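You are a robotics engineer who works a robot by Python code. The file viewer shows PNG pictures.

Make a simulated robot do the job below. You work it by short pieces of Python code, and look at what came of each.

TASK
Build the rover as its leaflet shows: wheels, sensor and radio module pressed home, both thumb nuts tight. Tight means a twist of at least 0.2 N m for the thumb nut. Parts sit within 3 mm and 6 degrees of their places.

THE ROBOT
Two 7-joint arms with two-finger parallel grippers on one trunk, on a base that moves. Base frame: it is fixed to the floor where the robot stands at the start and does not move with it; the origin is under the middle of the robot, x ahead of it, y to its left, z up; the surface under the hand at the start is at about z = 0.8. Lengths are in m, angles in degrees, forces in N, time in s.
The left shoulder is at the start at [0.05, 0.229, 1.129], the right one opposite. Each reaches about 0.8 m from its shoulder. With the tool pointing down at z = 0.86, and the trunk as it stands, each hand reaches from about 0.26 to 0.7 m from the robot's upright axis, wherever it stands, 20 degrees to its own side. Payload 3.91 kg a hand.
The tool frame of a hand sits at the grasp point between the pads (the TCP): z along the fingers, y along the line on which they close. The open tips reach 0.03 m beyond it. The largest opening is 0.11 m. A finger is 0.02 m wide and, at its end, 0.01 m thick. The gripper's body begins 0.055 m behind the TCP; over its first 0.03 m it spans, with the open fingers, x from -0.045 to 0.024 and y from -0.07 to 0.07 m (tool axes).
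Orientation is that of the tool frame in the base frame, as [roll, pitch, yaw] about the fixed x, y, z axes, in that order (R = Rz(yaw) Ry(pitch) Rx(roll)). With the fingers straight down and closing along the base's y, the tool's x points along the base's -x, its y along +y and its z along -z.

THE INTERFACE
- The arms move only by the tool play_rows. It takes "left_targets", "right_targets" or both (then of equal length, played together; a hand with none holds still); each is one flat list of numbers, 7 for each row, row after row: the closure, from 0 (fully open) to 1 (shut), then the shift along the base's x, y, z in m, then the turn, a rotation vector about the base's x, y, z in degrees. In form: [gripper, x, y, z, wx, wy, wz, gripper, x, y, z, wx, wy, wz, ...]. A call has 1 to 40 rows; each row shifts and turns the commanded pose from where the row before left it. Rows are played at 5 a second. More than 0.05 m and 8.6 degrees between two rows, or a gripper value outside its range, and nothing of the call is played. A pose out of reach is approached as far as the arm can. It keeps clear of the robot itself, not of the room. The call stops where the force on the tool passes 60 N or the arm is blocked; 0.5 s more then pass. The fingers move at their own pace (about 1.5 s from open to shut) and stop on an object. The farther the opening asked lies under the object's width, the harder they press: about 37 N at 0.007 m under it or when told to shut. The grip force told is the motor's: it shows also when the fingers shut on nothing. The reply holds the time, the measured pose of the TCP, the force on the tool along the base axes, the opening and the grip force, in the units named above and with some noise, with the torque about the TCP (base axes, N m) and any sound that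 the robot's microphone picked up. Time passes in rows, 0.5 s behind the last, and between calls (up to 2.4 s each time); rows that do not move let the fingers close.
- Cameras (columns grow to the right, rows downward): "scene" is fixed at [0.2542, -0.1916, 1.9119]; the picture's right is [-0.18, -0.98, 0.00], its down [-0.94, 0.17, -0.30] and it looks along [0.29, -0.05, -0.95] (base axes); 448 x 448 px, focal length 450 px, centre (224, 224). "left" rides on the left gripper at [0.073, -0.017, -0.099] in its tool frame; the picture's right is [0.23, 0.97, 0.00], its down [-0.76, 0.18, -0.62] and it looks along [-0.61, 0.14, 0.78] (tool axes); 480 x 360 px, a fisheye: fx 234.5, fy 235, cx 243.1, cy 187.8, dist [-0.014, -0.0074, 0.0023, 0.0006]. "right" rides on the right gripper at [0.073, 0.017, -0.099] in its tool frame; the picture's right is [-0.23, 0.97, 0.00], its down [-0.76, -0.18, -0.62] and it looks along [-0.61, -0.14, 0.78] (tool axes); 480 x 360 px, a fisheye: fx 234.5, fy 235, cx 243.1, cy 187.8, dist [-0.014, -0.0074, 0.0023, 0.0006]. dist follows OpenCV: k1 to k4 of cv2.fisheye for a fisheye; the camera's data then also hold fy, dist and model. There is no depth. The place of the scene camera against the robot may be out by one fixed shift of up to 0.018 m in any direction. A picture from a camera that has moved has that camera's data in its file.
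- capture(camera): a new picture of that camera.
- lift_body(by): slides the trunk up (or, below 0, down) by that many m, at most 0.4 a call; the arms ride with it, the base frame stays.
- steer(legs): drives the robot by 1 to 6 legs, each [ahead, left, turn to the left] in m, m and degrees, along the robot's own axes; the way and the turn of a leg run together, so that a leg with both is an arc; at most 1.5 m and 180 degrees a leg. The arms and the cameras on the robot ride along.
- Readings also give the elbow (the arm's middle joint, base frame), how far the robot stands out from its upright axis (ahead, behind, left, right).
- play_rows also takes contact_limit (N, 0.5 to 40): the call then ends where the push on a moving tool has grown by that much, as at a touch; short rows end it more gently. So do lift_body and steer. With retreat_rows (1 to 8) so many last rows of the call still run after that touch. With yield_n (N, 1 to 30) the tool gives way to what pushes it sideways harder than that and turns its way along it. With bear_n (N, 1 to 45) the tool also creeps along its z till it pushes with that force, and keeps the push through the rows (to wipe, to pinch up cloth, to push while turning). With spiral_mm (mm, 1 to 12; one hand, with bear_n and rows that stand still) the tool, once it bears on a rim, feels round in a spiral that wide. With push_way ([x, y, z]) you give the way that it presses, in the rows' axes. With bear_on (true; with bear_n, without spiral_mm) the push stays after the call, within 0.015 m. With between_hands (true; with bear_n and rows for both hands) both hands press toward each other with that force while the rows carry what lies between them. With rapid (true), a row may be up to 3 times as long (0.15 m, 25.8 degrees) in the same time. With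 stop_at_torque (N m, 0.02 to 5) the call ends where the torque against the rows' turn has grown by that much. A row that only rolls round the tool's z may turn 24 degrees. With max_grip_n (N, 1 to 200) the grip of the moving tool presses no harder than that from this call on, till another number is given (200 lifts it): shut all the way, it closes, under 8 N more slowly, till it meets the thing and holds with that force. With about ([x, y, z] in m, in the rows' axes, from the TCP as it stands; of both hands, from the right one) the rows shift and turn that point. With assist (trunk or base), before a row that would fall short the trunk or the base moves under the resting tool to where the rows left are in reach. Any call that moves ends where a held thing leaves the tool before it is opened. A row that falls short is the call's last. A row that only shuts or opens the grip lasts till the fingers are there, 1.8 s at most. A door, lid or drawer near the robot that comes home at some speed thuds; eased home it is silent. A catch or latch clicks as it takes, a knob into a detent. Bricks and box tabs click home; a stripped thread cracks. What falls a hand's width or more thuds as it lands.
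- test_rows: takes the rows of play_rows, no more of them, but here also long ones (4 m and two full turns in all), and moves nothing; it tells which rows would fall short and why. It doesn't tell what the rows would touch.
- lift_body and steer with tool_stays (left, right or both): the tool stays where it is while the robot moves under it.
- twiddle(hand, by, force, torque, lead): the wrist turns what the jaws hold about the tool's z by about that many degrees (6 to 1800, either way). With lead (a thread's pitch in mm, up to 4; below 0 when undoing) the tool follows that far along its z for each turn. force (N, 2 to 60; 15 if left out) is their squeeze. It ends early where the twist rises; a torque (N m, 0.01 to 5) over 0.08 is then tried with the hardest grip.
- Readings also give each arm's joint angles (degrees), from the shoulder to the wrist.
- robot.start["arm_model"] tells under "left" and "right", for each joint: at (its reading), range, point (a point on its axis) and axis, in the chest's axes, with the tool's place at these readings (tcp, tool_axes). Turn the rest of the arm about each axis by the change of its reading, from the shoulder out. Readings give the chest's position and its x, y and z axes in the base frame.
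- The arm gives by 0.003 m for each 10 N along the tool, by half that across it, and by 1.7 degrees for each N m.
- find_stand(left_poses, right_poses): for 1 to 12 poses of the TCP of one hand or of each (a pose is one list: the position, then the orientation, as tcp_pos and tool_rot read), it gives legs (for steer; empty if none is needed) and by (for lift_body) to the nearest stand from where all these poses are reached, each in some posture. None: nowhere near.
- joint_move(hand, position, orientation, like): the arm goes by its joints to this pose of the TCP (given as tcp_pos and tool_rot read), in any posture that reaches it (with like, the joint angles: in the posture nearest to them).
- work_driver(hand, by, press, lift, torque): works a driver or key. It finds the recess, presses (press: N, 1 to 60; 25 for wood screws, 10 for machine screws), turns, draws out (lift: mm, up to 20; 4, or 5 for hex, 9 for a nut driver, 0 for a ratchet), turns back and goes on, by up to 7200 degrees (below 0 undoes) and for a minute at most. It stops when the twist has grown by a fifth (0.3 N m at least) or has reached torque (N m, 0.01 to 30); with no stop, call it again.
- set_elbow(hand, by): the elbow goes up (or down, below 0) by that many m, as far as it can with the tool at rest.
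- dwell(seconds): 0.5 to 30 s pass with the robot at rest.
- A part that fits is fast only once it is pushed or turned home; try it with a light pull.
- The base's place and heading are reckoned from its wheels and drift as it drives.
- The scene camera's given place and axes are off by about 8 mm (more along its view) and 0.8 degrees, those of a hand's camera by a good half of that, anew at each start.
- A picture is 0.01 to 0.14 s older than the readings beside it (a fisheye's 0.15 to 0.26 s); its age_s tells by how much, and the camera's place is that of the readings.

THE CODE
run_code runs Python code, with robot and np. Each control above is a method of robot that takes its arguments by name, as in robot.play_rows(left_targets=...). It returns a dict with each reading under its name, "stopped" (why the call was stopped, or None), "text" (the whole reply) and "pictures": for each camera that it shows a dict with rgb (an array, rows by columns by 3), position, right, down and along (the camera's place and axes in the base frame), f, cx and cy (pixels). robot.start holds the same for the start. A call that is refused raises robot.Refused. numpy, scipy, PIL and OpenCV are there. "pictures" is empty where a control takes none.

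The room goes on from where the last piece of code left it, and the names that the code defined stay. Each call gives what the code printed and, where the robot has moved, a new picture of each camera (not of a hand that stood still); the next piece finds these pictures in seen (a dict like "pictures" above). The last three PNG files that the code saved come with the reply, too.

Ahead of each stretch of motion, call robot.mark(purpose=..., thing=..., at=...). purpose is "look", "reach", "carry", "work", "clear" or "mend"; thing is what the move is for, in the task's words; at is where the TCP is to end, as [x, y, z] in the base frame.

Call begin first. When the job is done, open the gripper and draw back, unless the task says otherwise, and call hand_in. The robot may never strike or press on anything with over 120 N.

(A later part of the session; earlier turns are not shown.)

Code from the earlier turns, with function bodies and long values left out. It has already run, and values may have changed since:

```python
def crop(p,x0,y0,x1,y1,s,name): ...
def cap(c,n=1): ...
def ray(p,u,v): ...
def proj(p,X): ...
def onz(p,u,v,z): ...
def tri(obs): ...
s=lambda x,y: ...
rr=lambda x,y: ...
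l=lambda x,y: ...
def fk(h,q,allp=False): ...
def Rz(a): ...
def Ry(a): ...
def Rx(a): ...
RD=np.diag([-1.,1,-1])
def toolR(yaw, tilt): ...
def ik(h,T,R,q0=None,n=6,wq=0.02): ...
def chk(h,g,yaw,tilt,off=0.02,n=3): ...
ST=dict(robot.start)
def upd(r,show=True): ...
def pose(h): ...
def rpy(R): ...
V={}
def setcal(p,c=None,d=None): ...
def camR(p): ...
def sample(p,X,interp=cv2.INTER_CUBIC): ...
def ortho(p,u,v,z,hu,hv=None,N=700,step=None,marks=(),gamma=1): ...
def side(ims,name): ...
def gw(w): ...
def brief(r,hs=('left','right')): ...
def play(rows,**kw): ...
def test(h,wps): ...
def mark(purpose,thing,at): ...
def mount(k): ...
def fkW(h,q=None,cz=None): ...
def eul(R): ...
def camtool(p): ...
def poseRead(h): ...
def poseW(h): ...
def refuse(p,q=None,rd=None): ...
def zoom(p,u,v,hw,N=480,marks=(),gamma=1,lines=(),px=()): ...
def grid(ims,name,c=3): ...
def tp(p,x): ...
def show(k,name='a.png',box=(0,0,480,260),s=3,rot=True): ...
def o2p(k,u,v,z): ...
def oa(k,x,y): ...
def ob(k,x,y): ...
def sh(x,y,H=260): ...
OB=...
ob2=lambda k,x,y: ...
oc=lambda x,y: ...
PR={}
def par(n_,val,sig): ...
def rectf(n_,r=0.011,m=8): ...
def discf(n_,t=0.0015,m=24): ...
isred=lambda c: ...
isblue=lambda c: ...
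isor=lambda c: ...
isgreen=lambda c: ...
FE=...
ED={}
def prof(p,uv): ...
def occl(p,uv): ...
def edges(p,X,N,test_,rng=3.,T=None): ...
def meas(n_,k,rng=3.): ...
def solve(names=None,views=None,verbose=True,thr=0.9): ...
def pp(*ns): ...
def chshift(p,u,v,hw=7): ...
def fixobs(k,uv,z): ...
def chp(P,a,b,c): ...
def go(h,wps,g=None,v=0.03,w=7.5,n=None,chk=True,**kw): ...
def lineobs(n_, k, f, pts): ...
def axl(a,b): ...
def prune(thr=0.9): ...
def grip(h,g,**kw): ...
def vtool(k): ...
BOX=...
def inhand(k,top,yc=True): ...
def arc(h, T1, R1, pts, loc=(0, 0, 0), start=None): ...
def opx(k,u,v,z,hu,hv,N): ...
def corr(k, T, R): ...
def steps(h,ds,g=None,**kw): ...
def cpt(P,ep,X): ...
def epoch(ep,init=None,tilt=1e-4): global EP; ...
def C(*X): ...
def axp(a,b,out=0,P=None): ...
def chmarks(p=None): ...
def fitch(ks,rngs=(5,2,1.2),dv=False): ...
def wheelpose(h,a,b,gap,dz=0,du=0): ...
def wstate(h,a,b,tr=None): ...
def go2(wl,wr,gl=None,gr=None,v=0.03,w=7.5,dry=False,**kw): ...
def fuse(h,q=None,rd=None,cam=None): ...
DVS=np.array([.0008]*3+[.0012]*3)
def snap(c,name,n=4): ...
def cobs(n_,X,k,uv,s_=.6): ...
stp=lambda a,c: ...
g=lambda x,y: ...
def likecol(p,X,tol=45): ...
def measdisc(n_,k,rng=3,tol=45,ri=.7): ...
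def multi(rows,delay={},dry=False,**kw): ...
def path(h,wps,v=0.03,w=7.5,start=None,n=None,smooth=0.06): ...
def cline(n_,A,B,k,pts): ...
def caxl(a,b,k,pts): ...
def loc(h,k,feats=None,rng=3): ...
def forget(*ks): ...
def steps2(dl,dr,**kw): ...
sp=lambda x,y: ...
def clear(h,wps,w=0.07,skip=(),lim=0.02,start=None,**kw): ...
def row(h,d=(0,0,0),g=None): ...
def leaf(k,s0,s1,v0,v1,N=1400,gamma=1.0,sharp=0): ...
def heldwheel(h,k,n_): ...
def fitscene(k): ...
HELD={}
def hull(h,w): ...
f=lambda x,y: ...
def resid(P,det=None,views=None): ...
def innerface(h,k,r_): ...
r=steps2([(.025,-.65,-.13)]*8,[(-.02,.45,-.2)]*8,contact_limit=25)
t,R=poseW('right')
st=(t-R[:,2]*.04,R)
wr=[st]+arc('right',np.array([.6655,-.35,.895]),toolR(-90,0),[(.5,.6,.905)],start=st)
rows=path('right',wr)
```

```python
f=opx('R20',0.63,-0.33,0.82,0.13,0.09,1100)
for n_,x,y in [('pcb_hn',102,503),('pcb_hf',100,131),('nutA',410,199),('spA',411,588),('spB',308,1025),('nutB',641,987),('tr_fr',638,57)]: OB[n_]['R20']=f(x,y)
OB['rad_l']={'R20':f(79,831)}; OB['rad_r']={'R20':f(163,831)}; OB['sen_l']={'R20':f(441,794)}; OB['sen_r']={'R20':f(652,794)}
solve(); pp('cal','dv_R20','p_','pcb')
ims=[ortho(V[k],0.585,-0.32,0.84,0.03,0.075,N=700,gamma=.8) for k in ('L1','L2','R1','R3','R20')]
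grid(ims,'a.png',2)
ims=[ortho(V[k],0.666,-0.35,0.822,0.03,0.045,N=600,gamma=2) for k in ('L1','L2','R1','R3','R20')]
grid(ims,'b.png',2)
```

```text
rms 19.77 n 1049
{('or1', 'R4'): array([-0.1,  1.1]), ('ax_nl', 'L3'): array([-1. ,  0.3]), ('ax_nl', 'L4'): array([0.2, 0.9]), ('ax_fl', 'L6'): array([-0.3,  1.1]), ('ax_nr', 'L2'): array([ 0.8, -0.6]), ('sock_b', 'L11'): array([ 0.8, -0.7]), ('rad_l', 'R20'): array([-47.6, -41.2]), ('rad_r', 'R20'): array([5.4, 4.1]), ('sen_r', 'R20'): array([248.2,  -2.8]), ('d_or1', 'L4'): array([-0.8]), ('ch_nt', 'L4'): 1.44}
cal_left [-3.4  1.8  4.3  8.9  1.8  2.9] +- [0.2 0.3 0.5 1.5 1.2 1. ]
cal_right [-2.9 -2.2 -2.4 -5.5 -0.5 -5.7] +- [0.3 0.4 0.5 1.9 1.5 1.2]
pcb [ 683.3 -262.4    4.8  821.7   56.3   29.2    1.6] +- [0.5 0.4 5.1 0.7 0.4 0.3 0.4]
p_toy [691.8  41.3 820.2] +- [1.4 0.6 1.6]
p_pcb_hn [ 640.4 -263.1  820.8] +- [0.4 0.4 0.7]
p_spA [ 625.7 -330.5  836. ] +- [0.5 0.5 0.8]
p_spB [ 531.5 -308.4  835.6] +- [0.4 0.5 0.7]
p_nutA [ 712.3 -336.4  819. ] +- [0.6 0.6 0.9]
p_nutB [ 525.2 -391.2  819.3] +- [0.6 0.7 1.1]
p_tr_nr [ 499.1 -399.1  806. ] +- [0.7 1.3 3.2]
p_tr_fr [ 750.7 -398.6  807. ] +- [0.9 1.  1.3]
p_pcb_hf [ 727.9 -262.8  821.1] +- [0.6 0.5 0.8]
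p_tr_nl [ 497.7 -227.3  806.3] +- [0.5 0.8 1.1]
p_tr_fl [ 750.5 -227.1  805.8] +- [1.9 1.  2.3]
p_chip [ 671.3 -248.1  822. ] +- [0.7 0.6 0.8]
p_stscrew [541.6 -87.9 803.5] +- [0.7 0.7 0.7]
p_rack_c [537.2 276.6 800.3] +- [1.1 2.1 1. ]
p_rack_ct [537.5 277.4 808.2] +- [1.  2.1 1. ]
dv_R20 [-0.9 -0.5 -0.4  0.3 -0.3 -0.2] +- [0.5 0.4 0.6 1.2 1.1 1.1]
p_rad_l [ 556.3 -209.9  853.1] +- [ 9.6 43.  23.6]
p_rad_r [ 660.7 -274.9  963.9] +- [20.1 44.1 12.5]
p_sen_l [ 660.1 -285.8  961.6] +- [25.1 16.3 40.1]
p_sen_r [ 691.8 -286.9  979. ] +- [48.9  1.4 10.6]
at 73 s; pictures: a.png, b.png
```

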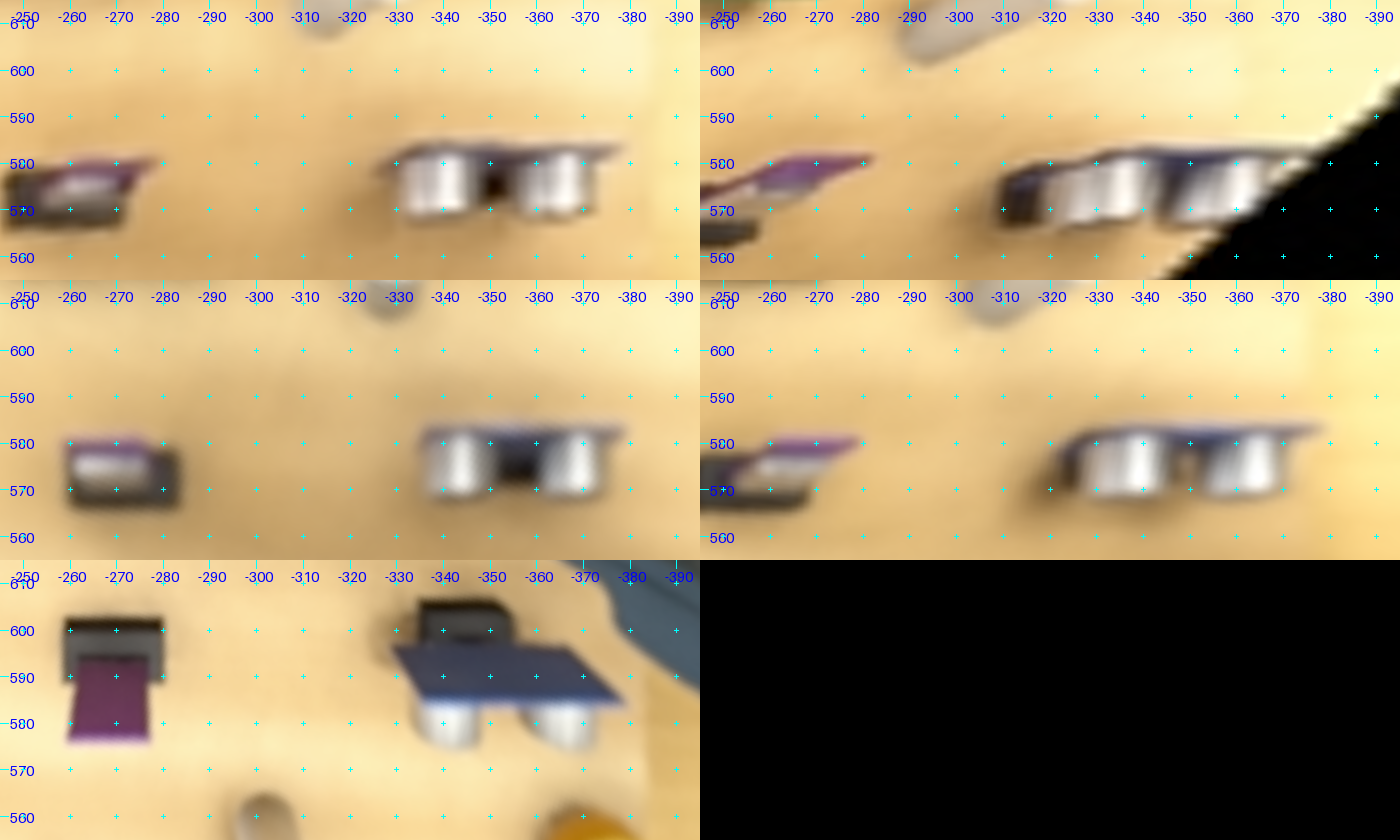

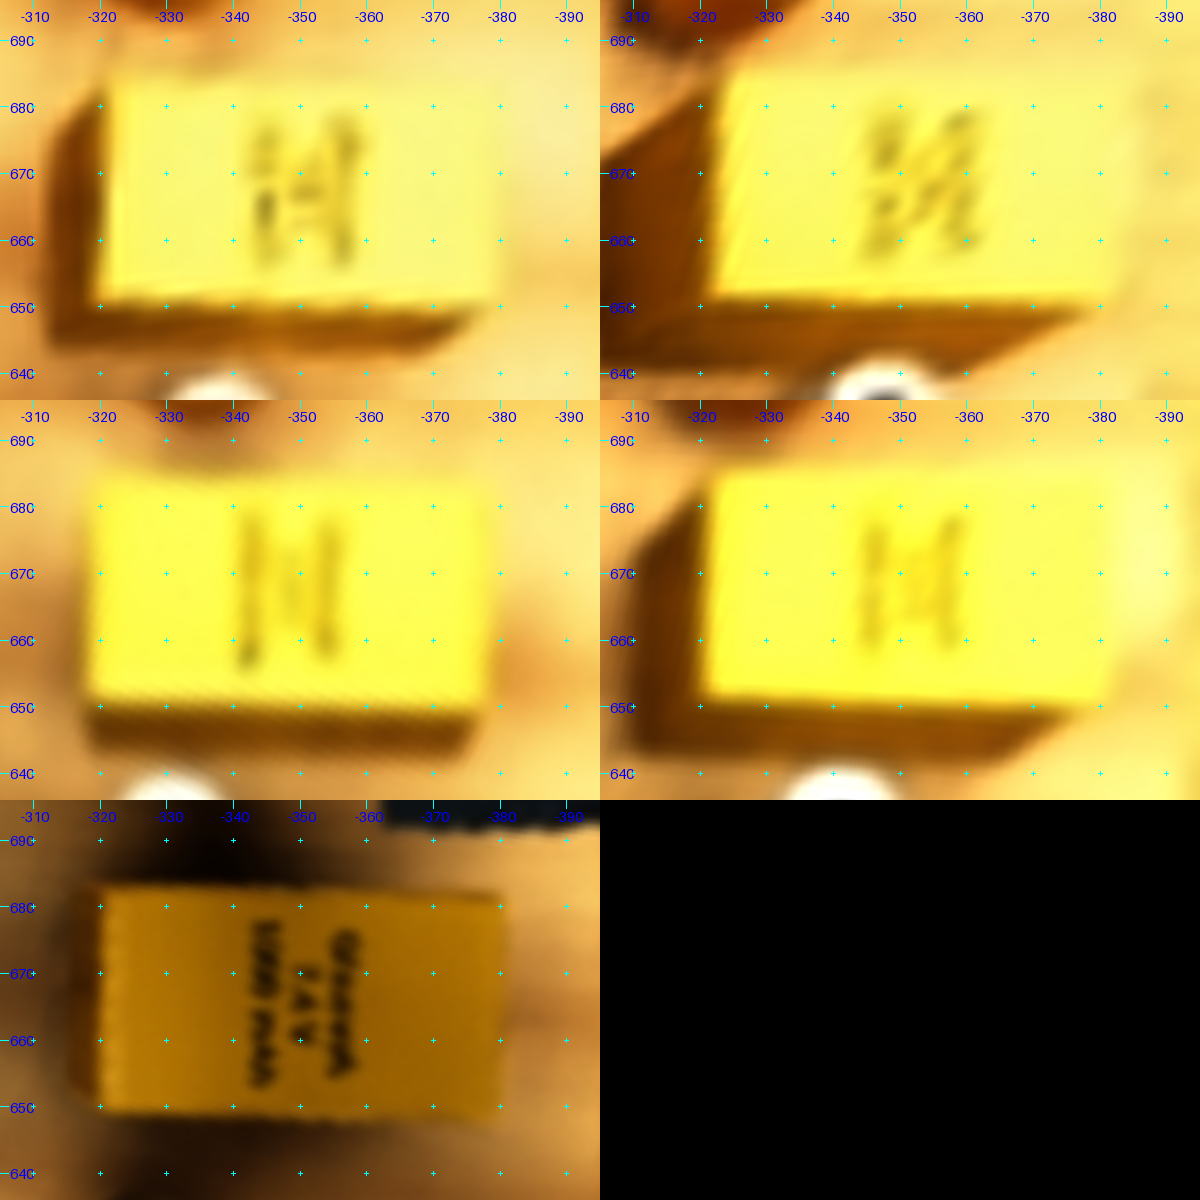

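```python
def og(k,i):
    f=opx(k,0.585,-0.32,0.84,0.03,0.075,700); return lambda x,y:f(x-700*(i%2),y-280*(i//2))
for n_,k,i,x,y in [('rad_r','L1',0,159,161),('rad_r','L2',1,874,158),('rad_r','R1',2,148,440),('rad_r','R3',3,861,440),('rad_l','R1',2,64,440),('rad_l','R3',3,779,440),('rad_l','L2',1,792,158),
 ('sen_r','L1',0,625,149),('sen_r','R1',2,628,430),('sen_r','R3',3,1326,429),('sen_l','R1',2,423,430),('sen_l','L1',0,418,149),('sen_l','R3',3,1120,429)]: OB[n_][k]=og(k,i)(x,y)
for n_ in ('rad_l','rad_r','sen_l','sen_r'): PR.pop('p_'+n_)
OB['bat']={k:o2p(k,u,v,.822) for k,u,v in [('L1',667.3,-350.8),('L2',668,-353.3),('R1',667,-348.5),('R3',668,-352),('R20',665.5,-350.5)]}
solve(); pp('p_rad','p_sen','p_bat','dv_R20')
def cortho(k,ep,z,a=0,b=0,hu=.05,hv=.03,N=700,gamma=1,step=.005,marks=()):
    # rectified in the chassis frame
    p=dict(V[k]); o=cpt(PR,ep,[0,0,0]); R=Rz(np.degrees(PR['cp_'+ep][2])); p['position']=R.T@(p['position']-o)
    for x in ('right','down','along'): p[x]=R.T@p[x]
    return ortho(p,a,b,z,hu,hv,N=N,gamma=gamma,step=step,marks=marks)
side([cortho(k,ep,.006,N=800) for k,ep in (('L12','b'),('R16','c'),('R3','b'))],'a.png')
```

```text
rms 0.48 n 1085
{('or1', 'R4'): array([-0.1,  1.1]), ('ax_nl', 'L3'): array([-1. ,  0.3]), ('ax_nl', 'L4'): array([0.2, 0.9]), ('ax_fl', 'L6'): array([-0.3,  1.1]), ('ax_nr', 'L2'): array([ 0.8, -0.6]), ('sock_b', 'L11'): array([ 0.8, -0.7]), ('d_or1', 'L4'): array([-0.8]), ('ch_nt', 'L4'): 1.44}
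dv_R20 [-1.  -0.5 -0.4  0.3 -0.3 -0.2] +- [0.5 0.4 0.5 1.2 1.1 1.1]
p_rad_l [ 579.3 -259.8  844.8] +- [0.4 0.4 0.7]
p_rad_r [ 579.3 -277.   844.8] +- [0.4 0.4 0.7]
p_sen_l [ 583.3 -335.6  839. ] +- [0.5 0.5 0.8]
p_sen_r [ 583.3 -379.9  839.1] +- [0.5 0.6 0.8]
p_bat [ 665.6 -348.7  825.7] +- [0.5 0.6 0.9]
at 73 s; pictures: a.png
```

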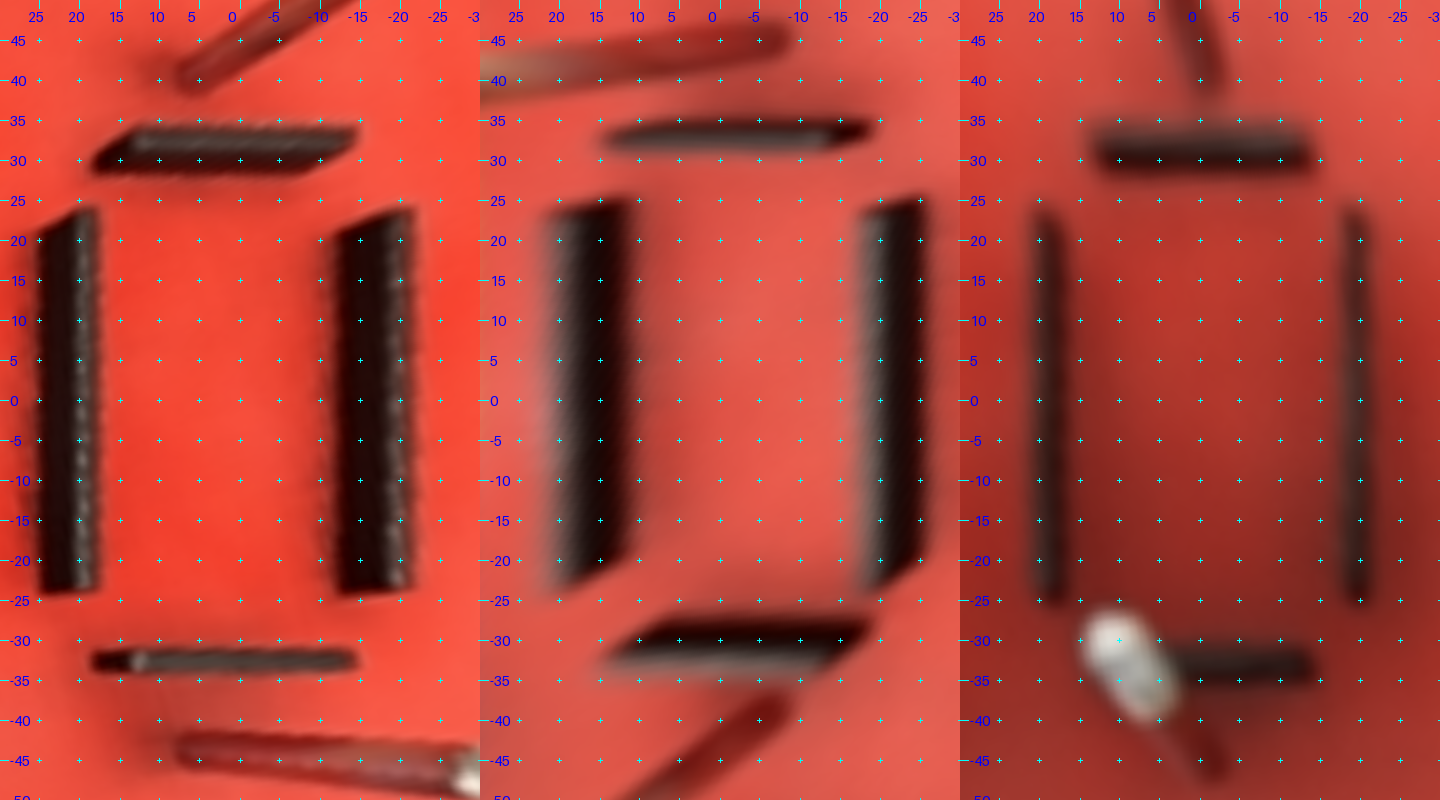

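```python
Rg=toolR(-91.3,0); bc=PR['p_bat'].copy(); Tg=np.array([bc[0],bc[1],.8445])-Rg[:,0]*.011
BOX['nutA']=(.699,.726,-.349,-.323,.8,.82)
clear('right',[(Tg,Rg)],.043)
go('right',[corr('R20',Tg+[0,0,.022],Rg),corr('R20',Tg,Rg)],g=gw(.043),v=.02)
snap('right','R21')
def boxlines(c,R,hx,hy,z0,z1):
    cs=[(-hx,-hy),(hx,-hy),(hx,hy),(-hx,hy),(-hx,-hy)]
    L=[np.vstack([np.linspace(c+R@[*a,z],c+R@[*b,z],8) for a,b in zip(cs,cs[1:])]) for z in (z0,z1)]
    return L
zoom(V['R21'],245,135,70,N=900,lines=boxlines(bc,Rz(-91.3),.03,.017,0,-.02),marks=[PR[n_] for n_ in ('p_spA','p_nutA')],gamma=.7).save('a.png')
```

```text
clearance right {('finger', 'spA'): (0.0059, 0.5), ('finger', 'bat'): (0.0006, 0.8), ('finger', 'nutA'): (0.0014, 0.8), ('finger', 'table'): (0.0145, 1.0)}
t 73.8 stopped: None
  > right joints allow a turn about the tool's z of: [220.0, -120.0]
  right [ 0.6657 -0.3601  0.8446] yaw/tilt/roll [-91.5   0.1   0. ] F [-0.6  0.3  0.3] T [-0.04 -0.01  0.01] open 0.0427 0.1 q [67.3, 55.7, -76.9, 99.0, -103.4, 86.2, -46.6] cz 1.1285
at 74 s; pictures: scene, right, a.png
```

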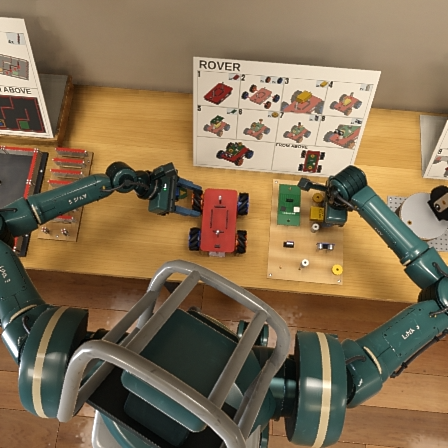

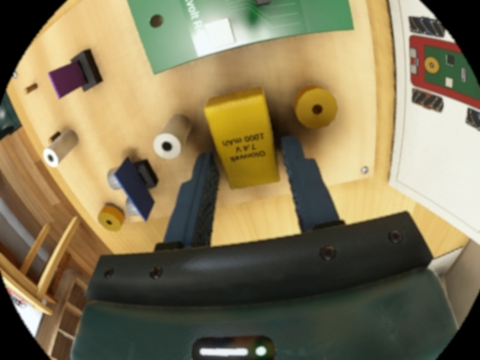

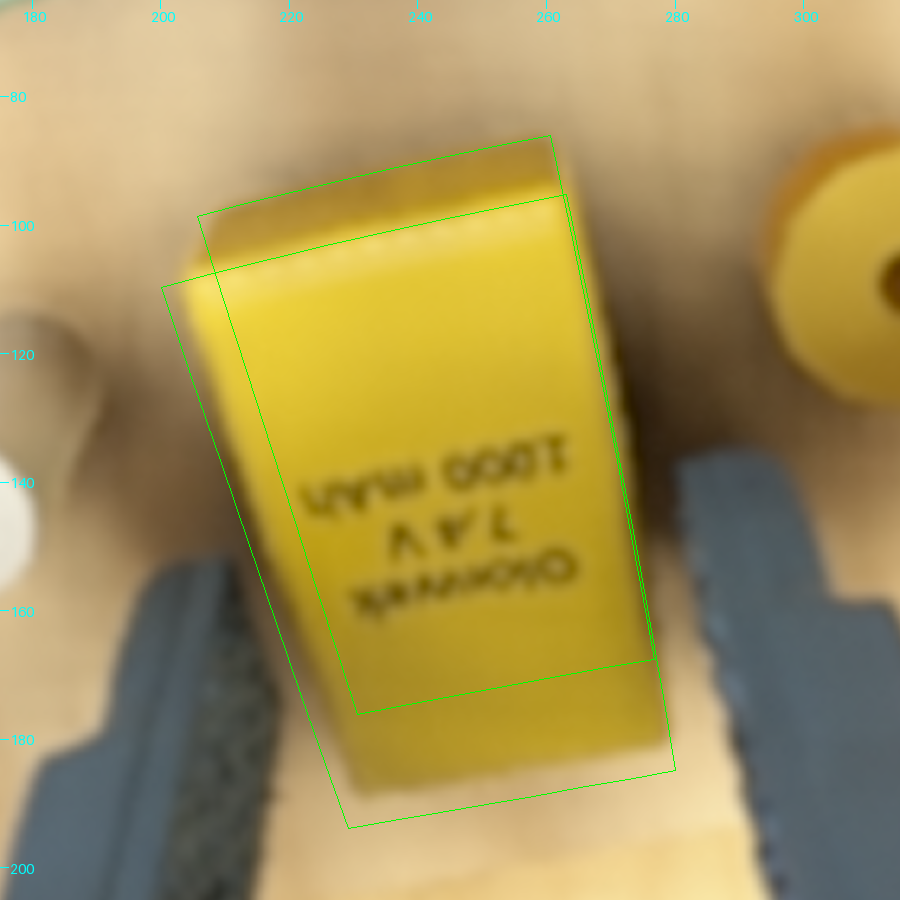

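```python
grip('right',1.0); snap('right','R22')
def blob(k,X,rad,dark=True,it=3,z=None):
    # centroid of a dark (or bright) round spot on the level plane through X
    p=V[k]; X=np.array(X,float); g=np.linspace(-rad,rad,41); a,b=np.meshgrid(g,g); m=np.hypot(a,b)<=rad
    for i in range(it):
        Q=X+np.stack([a,b,a*0],-1); I=sample(p,Q)@[.3,.5,.2]; I=-I if dark else I
        lo=np.median(I[m&(np.hypot(a,b)>.8*rad)]); hi=I[m].max(); w=np.clip((I-lo)/(hi-lo+1e-9)-.3,0,.4)*m; X=(Q*w[...,None]).sum((0,1))/w.sum()
    return tuple(proj(p,X))
for k in ('R20','R22'):
    for n_ in ('spA','spB','nutA','nutB','pcb_hn'): OB[n_][k]=blob(k,PR['p_'+n_],.006)
solve(verbose=False); pp('cal_r','dv_R20','dv_R22','p_sp','p_nut','p_bat')
def obox(k,c,yaw,hu,hv,N=700,gamma=1,step=.005,marks=()):
    p=dict(V[k]); R=Rz(yaw); p['position']=R.T@(p['position']-c)
    for x in ('right','down','along'): p[x]=R.T@p[x]
    return ortho(p,0,0,0,hu,hv,N=N,gamma=gamma,step=step,marks=marks)
side([obox(k,PR['p_bat'],-91.3,.042,.027,N=1008) for k in ('R20','R22')],'a.png')
```

```text
t 74.4 stopped: None
  > left_mean force: [0.22, 0.13, 0.16]
  > right_mean force: [-0.16, -0.1, -0.22]
  > right joints allow a turn about the tool's z of: [220.0, -120.0]
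  right [ 0.6658 -0.3601  0.8446] yaw/tilt/roll [-91.4   0.1   0. ] F [-0.1 -0.5  0.4] T [ 0.03 -0.    0.  ] open 0.0332 36.8 q [67.3, 55.7, -76.9, 99.0, -103.4, 86.2, -46.6] cz 1.1284
rms 0.48 n 1095
cal_right [-2.9 -2.2 -2.4 -5.6 -0.3 -5.6] +- [0.3 0.4 0.4 1.8 1.5 1.1]
p_spA [ 625.6 -330.3  836.1] +- [0.4 0.5 0.7]
p_spB [ 531.5 -308.3  836. ] +- [0.4 0.4 0.6]
p_nutA [ 712.1 -336.3  819.3] +- [0.5 0.5 0.8]
p_nutB [ 525.2 -391.   819.5] +- [0.6 0.6 0.8]
dv_R20 [-0.9 -0.5 -0.7  0.4 -0.3 -0.4] +- [0.4 0.4 0.5 1.1 1.1 1. ]
p_bat [ 665.7 -348.6  825.7] +- [0.5 0.6 0.8]
dv_R22 [-0.  -0.2  0.6 -0.1 -0.1  0.3] +- [0.4 0.4 0.5 1.2 1.1 1.1]
at 74 s; pictures: scene, right, a.png
```

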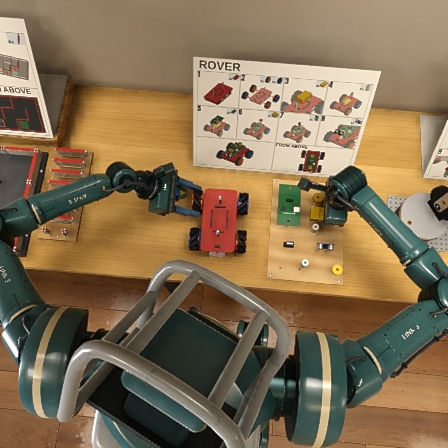

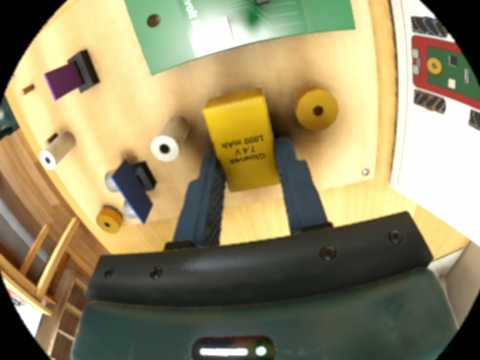

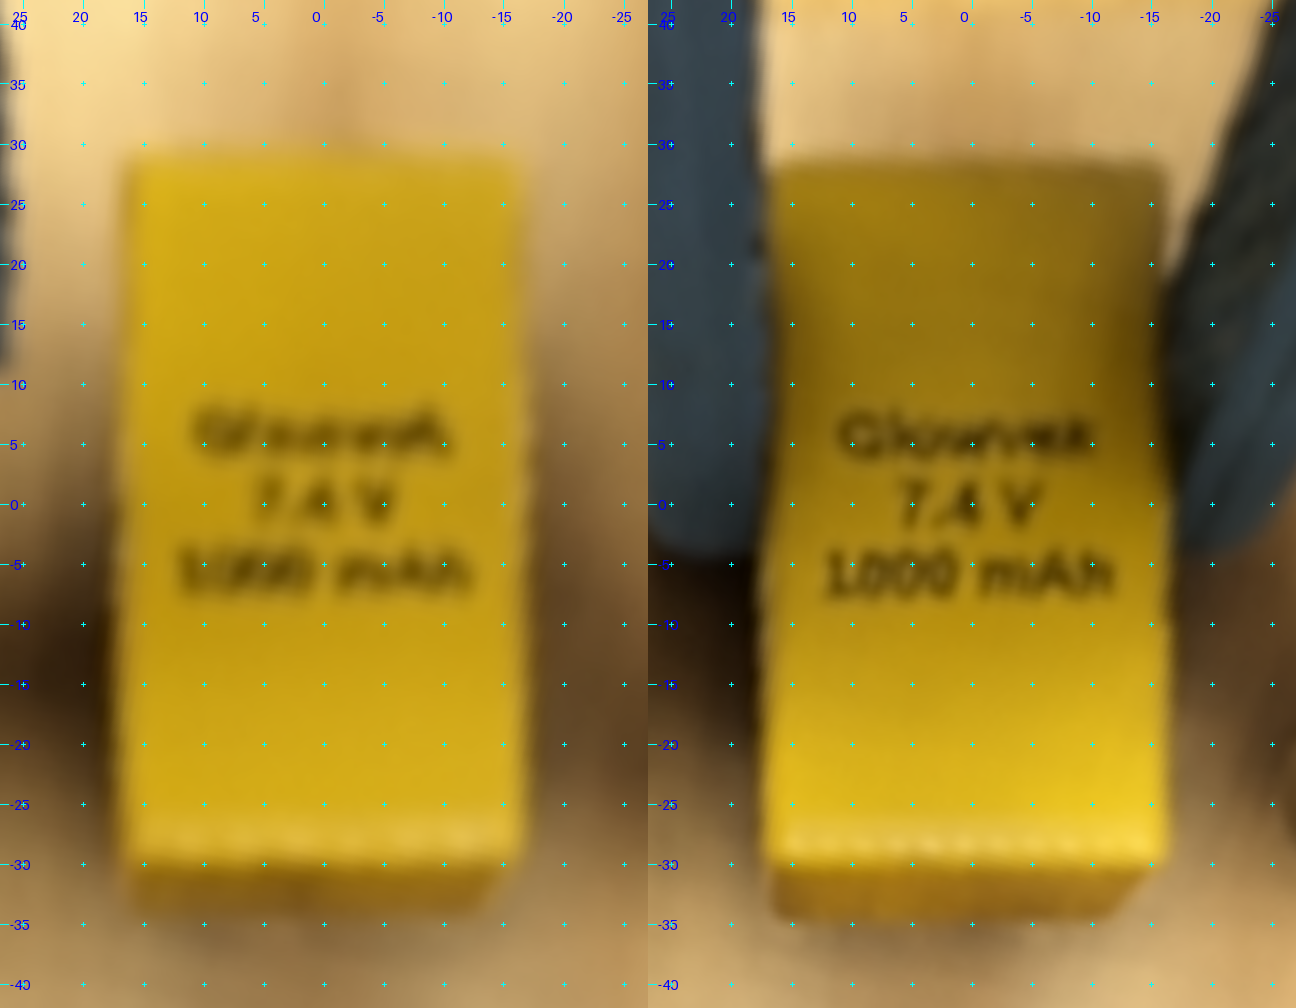

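```python
t,R=vtool('R22'); cB=R.T@(PR['p_bat']-t); print(cB); cB[1]=0; cB[0]+=0.0003
HELD['right']=np.array([cB+[x,y,z] for x in np.linspace(-.03,.03,9) for y in np.linspace(-.017,.017,6) for z in (0,.02)]); BOX.pop('bat')
def cyaw(): return np.degrees(PR['cp_'+EP][2])
Rp=toolR(cyaw(),0); Tp=C(0,0,.02)-Rp@cB
wr=arc('right',Tp+[0,0,.013],Rp,[(0,0,.875),(.12,.12,.915),(.6,.8,.93),(.96,1,.925)])
clear('right',wr,.034)
mark('carry','battery',Tp)
go('right',wr)
snap('left','L26'); tv=loc('right','R23'); cb=tv[0]+tv[1]@cB; print(cb-C(0,0,.02),eul(tv[1]),cyaw())
Lb=boxlines(cb,tv[1]@RD,.03,.017,0,-.02); Lf=boxlines(C(0,0,0),Rz(cyaw()),.031,.018,.0065,.0065)[:1]
grid([zoom(V['R23'],245,125,75,N=700,lines=Lf,marks=chmarks(V['R23']),px=ED['c_d','R23'][:,1:3],gamma=.7),zoom(V['L26'],335,62,62,N=700,lines=Lb+Lf,gamma=.7)],'a.png')
```

```text
[ 0.0119 -0.0003  0.0183]
clearance right {('finger', 'table'): (0.0169, 0.02), ('finger', 'spA'): (0.0103, 0.05), ('finger', 'nutA'): (0.0053, 0.02), ('held', 'table'): (0.0086, 0.02), ('held', 'spA'): (0.0149, 0.08), ('held', 'nutA'): (0.0154, 0.03), ('held', 'wnr'): (0.0176, 0.89), ('held', 'wfr'): (0.0176, 0.9), ('finger', 'studF'): (0.0124, 0.87), ('held', 'studF'): (0.0065, 0.9), ('held', 'studN'): (0.012, 1.0), ('finger', 'wfr'): (0.0137, 0.97), ('held', 'chassis'): (0.0046, 1.0), ('finger', 'chassis'): (0.0128, 0.98), ('finger', 'wfl'): (0.0168, 1.0)}
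t 78.4 stopped: None
  > right joints allow a turn about the tool's z of: [280.0, -70.0]
  right [ 0.6278 -0.0875  0.9059] yaw/tilt/roll [ 2.3  0.2 -0.3] F [ 0.1  0.2 -1. ] T [-0.01 -0.02  0.  ] open 0.0332 36.8 q [78.9, 17.7, -82.8, 98.0, -100.3, 95.4, -103.5] cz 1.1284
rms 0.38 n 6
rms 0.09 n 4
dv_R23 [ 0.4  0.1  0.3 -0.1  0.1  0.1] +- [0.5 0.6 0.6 1.2 1.2 1.2]
[-0.0001  0.0004  0.0139] [ 2.33  0.24 -0.21] 2.384380685313606
at 78 s; pictures: scene, right, a.png
```

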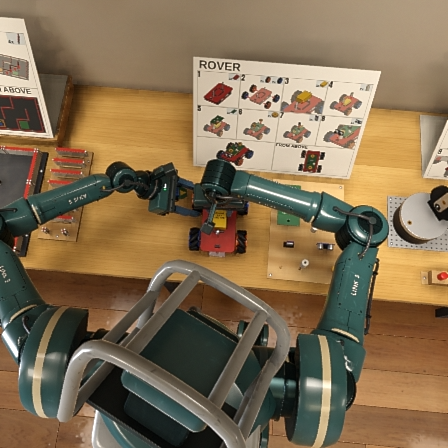

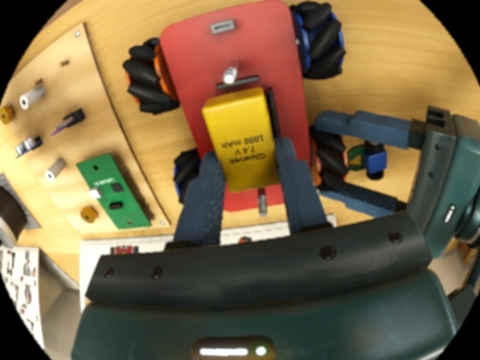

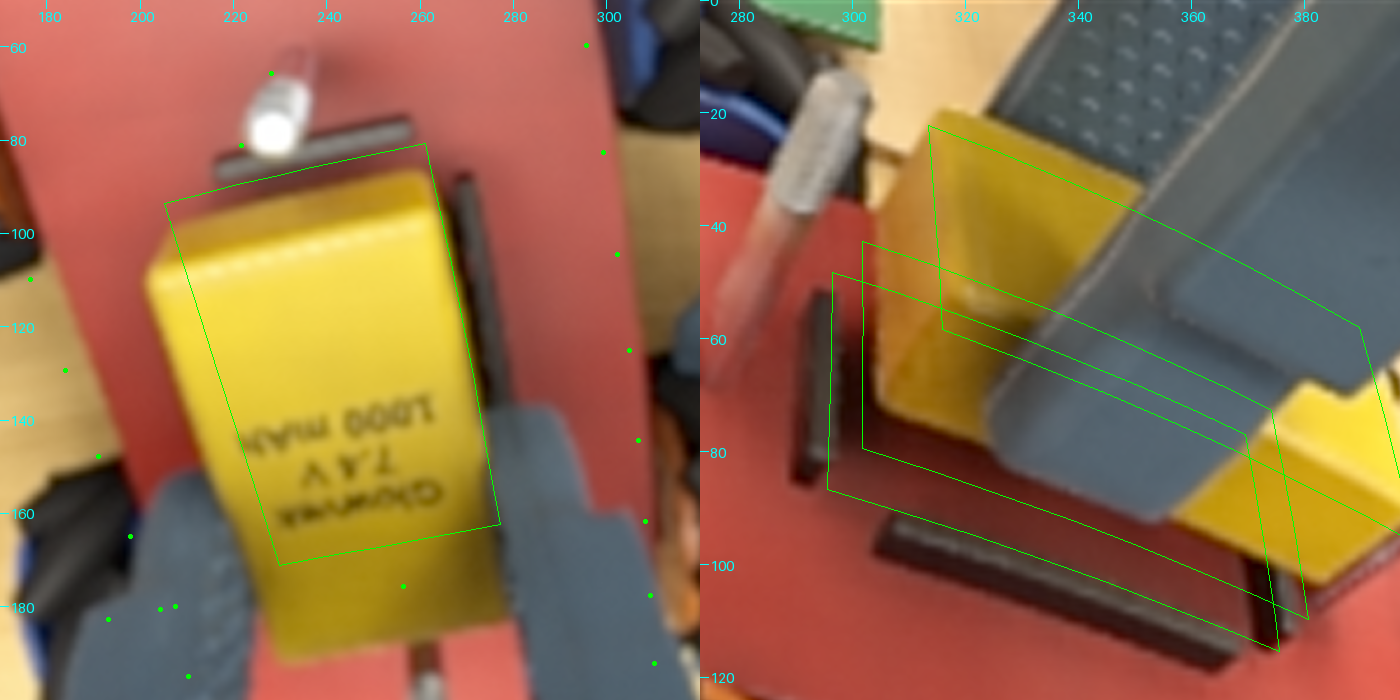

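```python
brief(ST); print(V['L25']['tool'][0],V['L26']['tool'][0],V['L25']['fk'][0],V['L26']['fk'][0],V['L25']['camt'][0],V['L26']['camt'][0],ST['chest position'],ST['robot x, y, heading'])
forget('R23'); par('dv_R23',np.zeros(6),DVS); V['R23'].pop('dv'); setcal(V['R23'])
epoch('e',[.616,-.084,.04]); fitch(['L26','R23'],(4,2,1.2),dv=True); pp('dv_L26','dv_R23')
tv=vtool('R23'); cb=tv[0]+tv[1]@cB; print(cb-C(0,0,.02),eul(tv[1]),cyaw())
Lb=boxlines(cb,tv[1]@RD,.03,.017,0,-.02); Lf=boxlines(C(0,0,0),Rz(cyaw()),.031,.018,.0065,.0065)[:1]
grid([zoom(V['R23'],245,95,95,N=700,lines=Lf,marks=chmarks(V['R23']),px=ED['c_e','R23'][:,1:3],gamma=.7),zoom(V['L26'],320,82,90,N=700,lines=Lb+Lf,marks=chmarks(V['L26']),gamma=.7),zoom(V['L25'],150,82,90,N=700),zoom(V['L26'],150,82,90,N=700)],'a.png',2)
```

```text
t 78.4 stopped: None
  > right joints allow a turn about the tool's z of: [280.0, -70.0]
  left [ 0.6631 -0.0063  0.8536] yaw/tilt/roll [ 92.  -50.   -0.1] F [0.6 0.3 0.3] T [ 0.05  0.04 -0.05] open 0.0588 36.6 q [70.0, 45.9, -91.1, 98.4, -65.4, 39.5, -56.5] cz 1.1284
  right [ 0.6278 -0.0875  0.9059] yaw/tilt/roll [ 2.3  0.2 -0.3] F [ 0.1  0.2 -1. ] T [-0.01 -0.02  0.  ] open 0.0332 36.8 q [78.9, 17.7, -82.8, 98.0, -100.3, 95.4, -103.5] cz 1.1284
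[ 0.6635 -0.0062  0.8532] [ 0.6631 -0.0065  0.8533] [ 0.6636 -0.0058  0.854 ] [ 0.663  -0.0062  0.8542] [ 0.6635 -0.0076  0.8526] [ 0.6635 -0.0075  0.8526] [0.1796, -0.1212, 1.1284] [0.1825, -0.1227, -15.6]
rms 0.39 n 35
rms 0.57 n 45
rms 0.52 n 38
cp_e [615.3 -86.7  40.1  -0.    0.    0. ] +- [0.6 0.6 3.7 0.  0.1 0.1]
dv_L26 [ 0.   1.3  0.3 -0.4 -0.1  0.3] +- [0.6 0.6 0.4 1.2 1.2 1.2]
dv_R23 [-1.1  1.6 -1.1 -0.7 -0.4 -0.2] +- [0.6 0.5 0.6 1.2 1.2 1.2]
[ 0.0008 -0.0024  0.016 ] [ 2.32  0.26 -0.25] 2.2983305852385607
at 78 s; pictures: a.png
```

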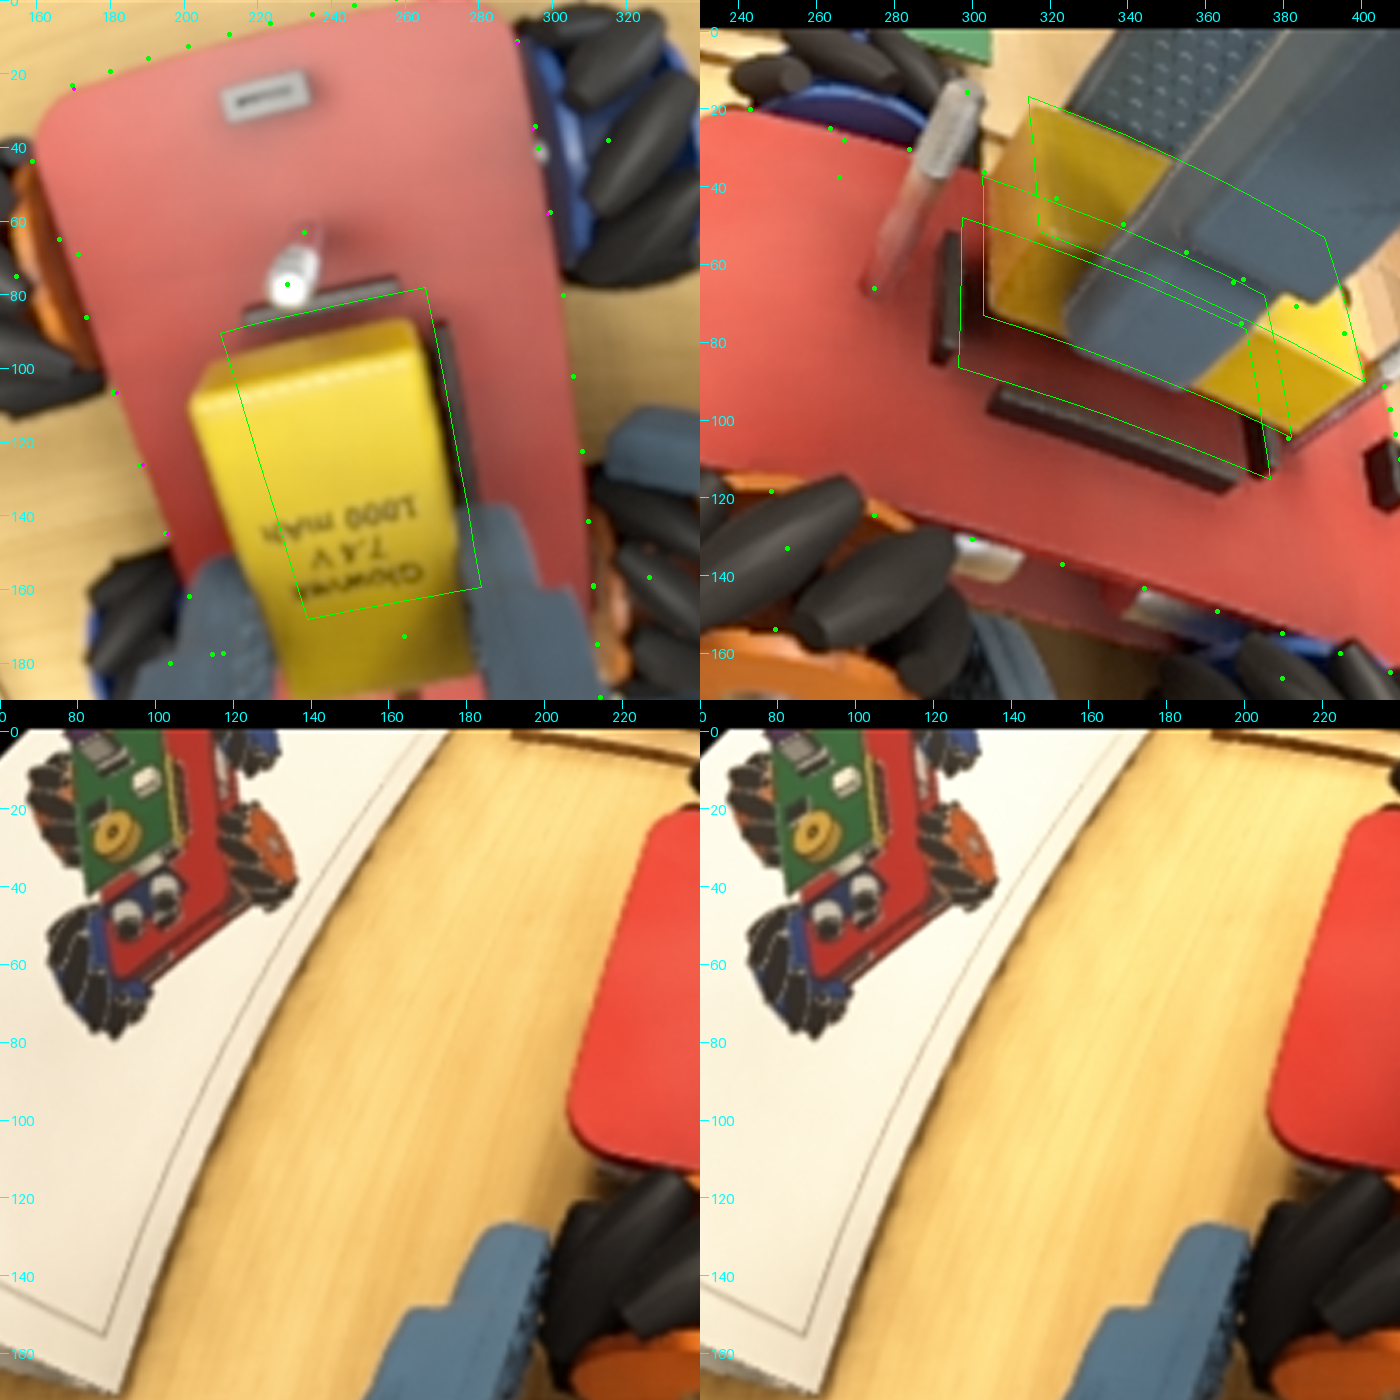

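```python
isred=lambda c:(c[...,0]>1.3*c[...,1])&(c[...,0]>70)&((c[...,2]>.78*c[...,1])|(c[...,0]>2.6*c[...,1]))
isdark=lambda c:(c[...,0]<1.5*c[...,1]+8)&(c.max(-1)<150)
par('fen',[.0325,.0195,.0015,.0065],np.array([.0005,.0005,.0003,.0007]))
_epoch=epoch
def epoch(ep,init=None,tilt=1e-4):
    _epoch(ep,init,tilt); FE['c_'+ep]=(FE['c_'+ep][0],isred)
    def f(P,o):
        a,b,w,z=P['fen']; X=[];N=[]
        for s1 in (-1,1):
            for s2 in (-1,1):
                for t in (-.009,0,.009): X.append((s1*a+s2*w,t,z)); N.append((s2,0,0))
                for t in (-.018,-.006,.006,.018): X.append((t,s1*b+s2*w,z)); N.append((0,s2,0))
        return cpt(P,ep,X),cpt(P,ep,N)-cpt(P,ep,[0,0,0])
    FE['f_'+ep]=(f,isdark)
def measf(k,rng=2):
    n_='f_'+EP; meas(n_,k,rng); X,N=FE[n_][0](PR,0); E=ED[n_,k]; i=E[:,0].astype(int); ED[n_,k]=E[((V[k]['p0']-X[i])*N[i]).sum(1)<0.003]
for key in [k for k in ED if k[0] in ('c_d','c_e')]: ED.pop(key)
PR.pop('cp_d'); PR.pop('dv_L26'); V['L26']['tool']=V['L25']['tool']; V['L26']['p0']=V['L25']['p0']; V['L26']['R0']=V['L25']['R0']
epoch('e',PR['cp_e'][:3].copy(),tilt=.006)
for n_ in ('spA','spB','nutA','pcb_hn'): OB[n_]['R23']=blob('R23',PR['p_'+n_],.006)
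OB['tr_nl']['R23']=blob('R23',PR['p_tr_nl'],.006,False)
cobs('snt',stp(-1,1),'R23',(228.2,78.3)); cobs('sock',lambda P:P['sock'],'R23',(222,26.3),.4)
for r_ in (3,1.5):
    for k in ('L25','R23'): meas('c_e',k,r_); measf(k,r_)
    meas('pcb','R23',r_)
    solve(['cp_e','dv_L25','dv_R23'],['L25','R23'])
pp('cp_e','dv_L25','dv_R23')
def allpx(k): return np.vstack([E[:,1:3] for (n_,kk),E in ED.items() if kk==k]+[[o[k] for o in OB.values() if k in o] or np.zeros((0,2))])
grid([zoom(V['R23'],245,95,95,N=700,marks=chmarks(V['R23'])+list(FE['f_e'][0](PR,0)[0]),px=allpx('R23'),gamma=.7),zoom(V['L25'],320,82,110,N=700,marks=chmarks(V['L25'])+list(FE['f_e'][0](PR,0)[0]),px=allpx('L25'),gamma=.7),zoom(V['L25'],285,42,35,N=700,gamma=.7,marks=chmarks()),zoom(V['L25'],400,100,35,N=700,gamma=.7,marks=chmarks()+[C(PR['sock'])])],'a.png',2)
```

```text
rms 0.65 n 96
{('c_e', 'L25'): 0.64}
rms 0.67 n 75
{('c_e', 'L25'): 0.75}
dv_L25 [ 0.2  0.8  0.  -0.1 -0.1  0.5] +- [0.4 0.4 0.4 1.2 1.2 1.2]
dv_R23 [-1.3  1.5 -1.2 -0.8 -0.6  0. ] +- [0.4 0.3 0.4 1.  1.  1. ]
cp_e [615.6 -87.   37.   -0.1   1.9   3. ] +- [0.3 0.4 3.8 0.2 3.8 3.3]
at 78 s; pictures: a.png
```

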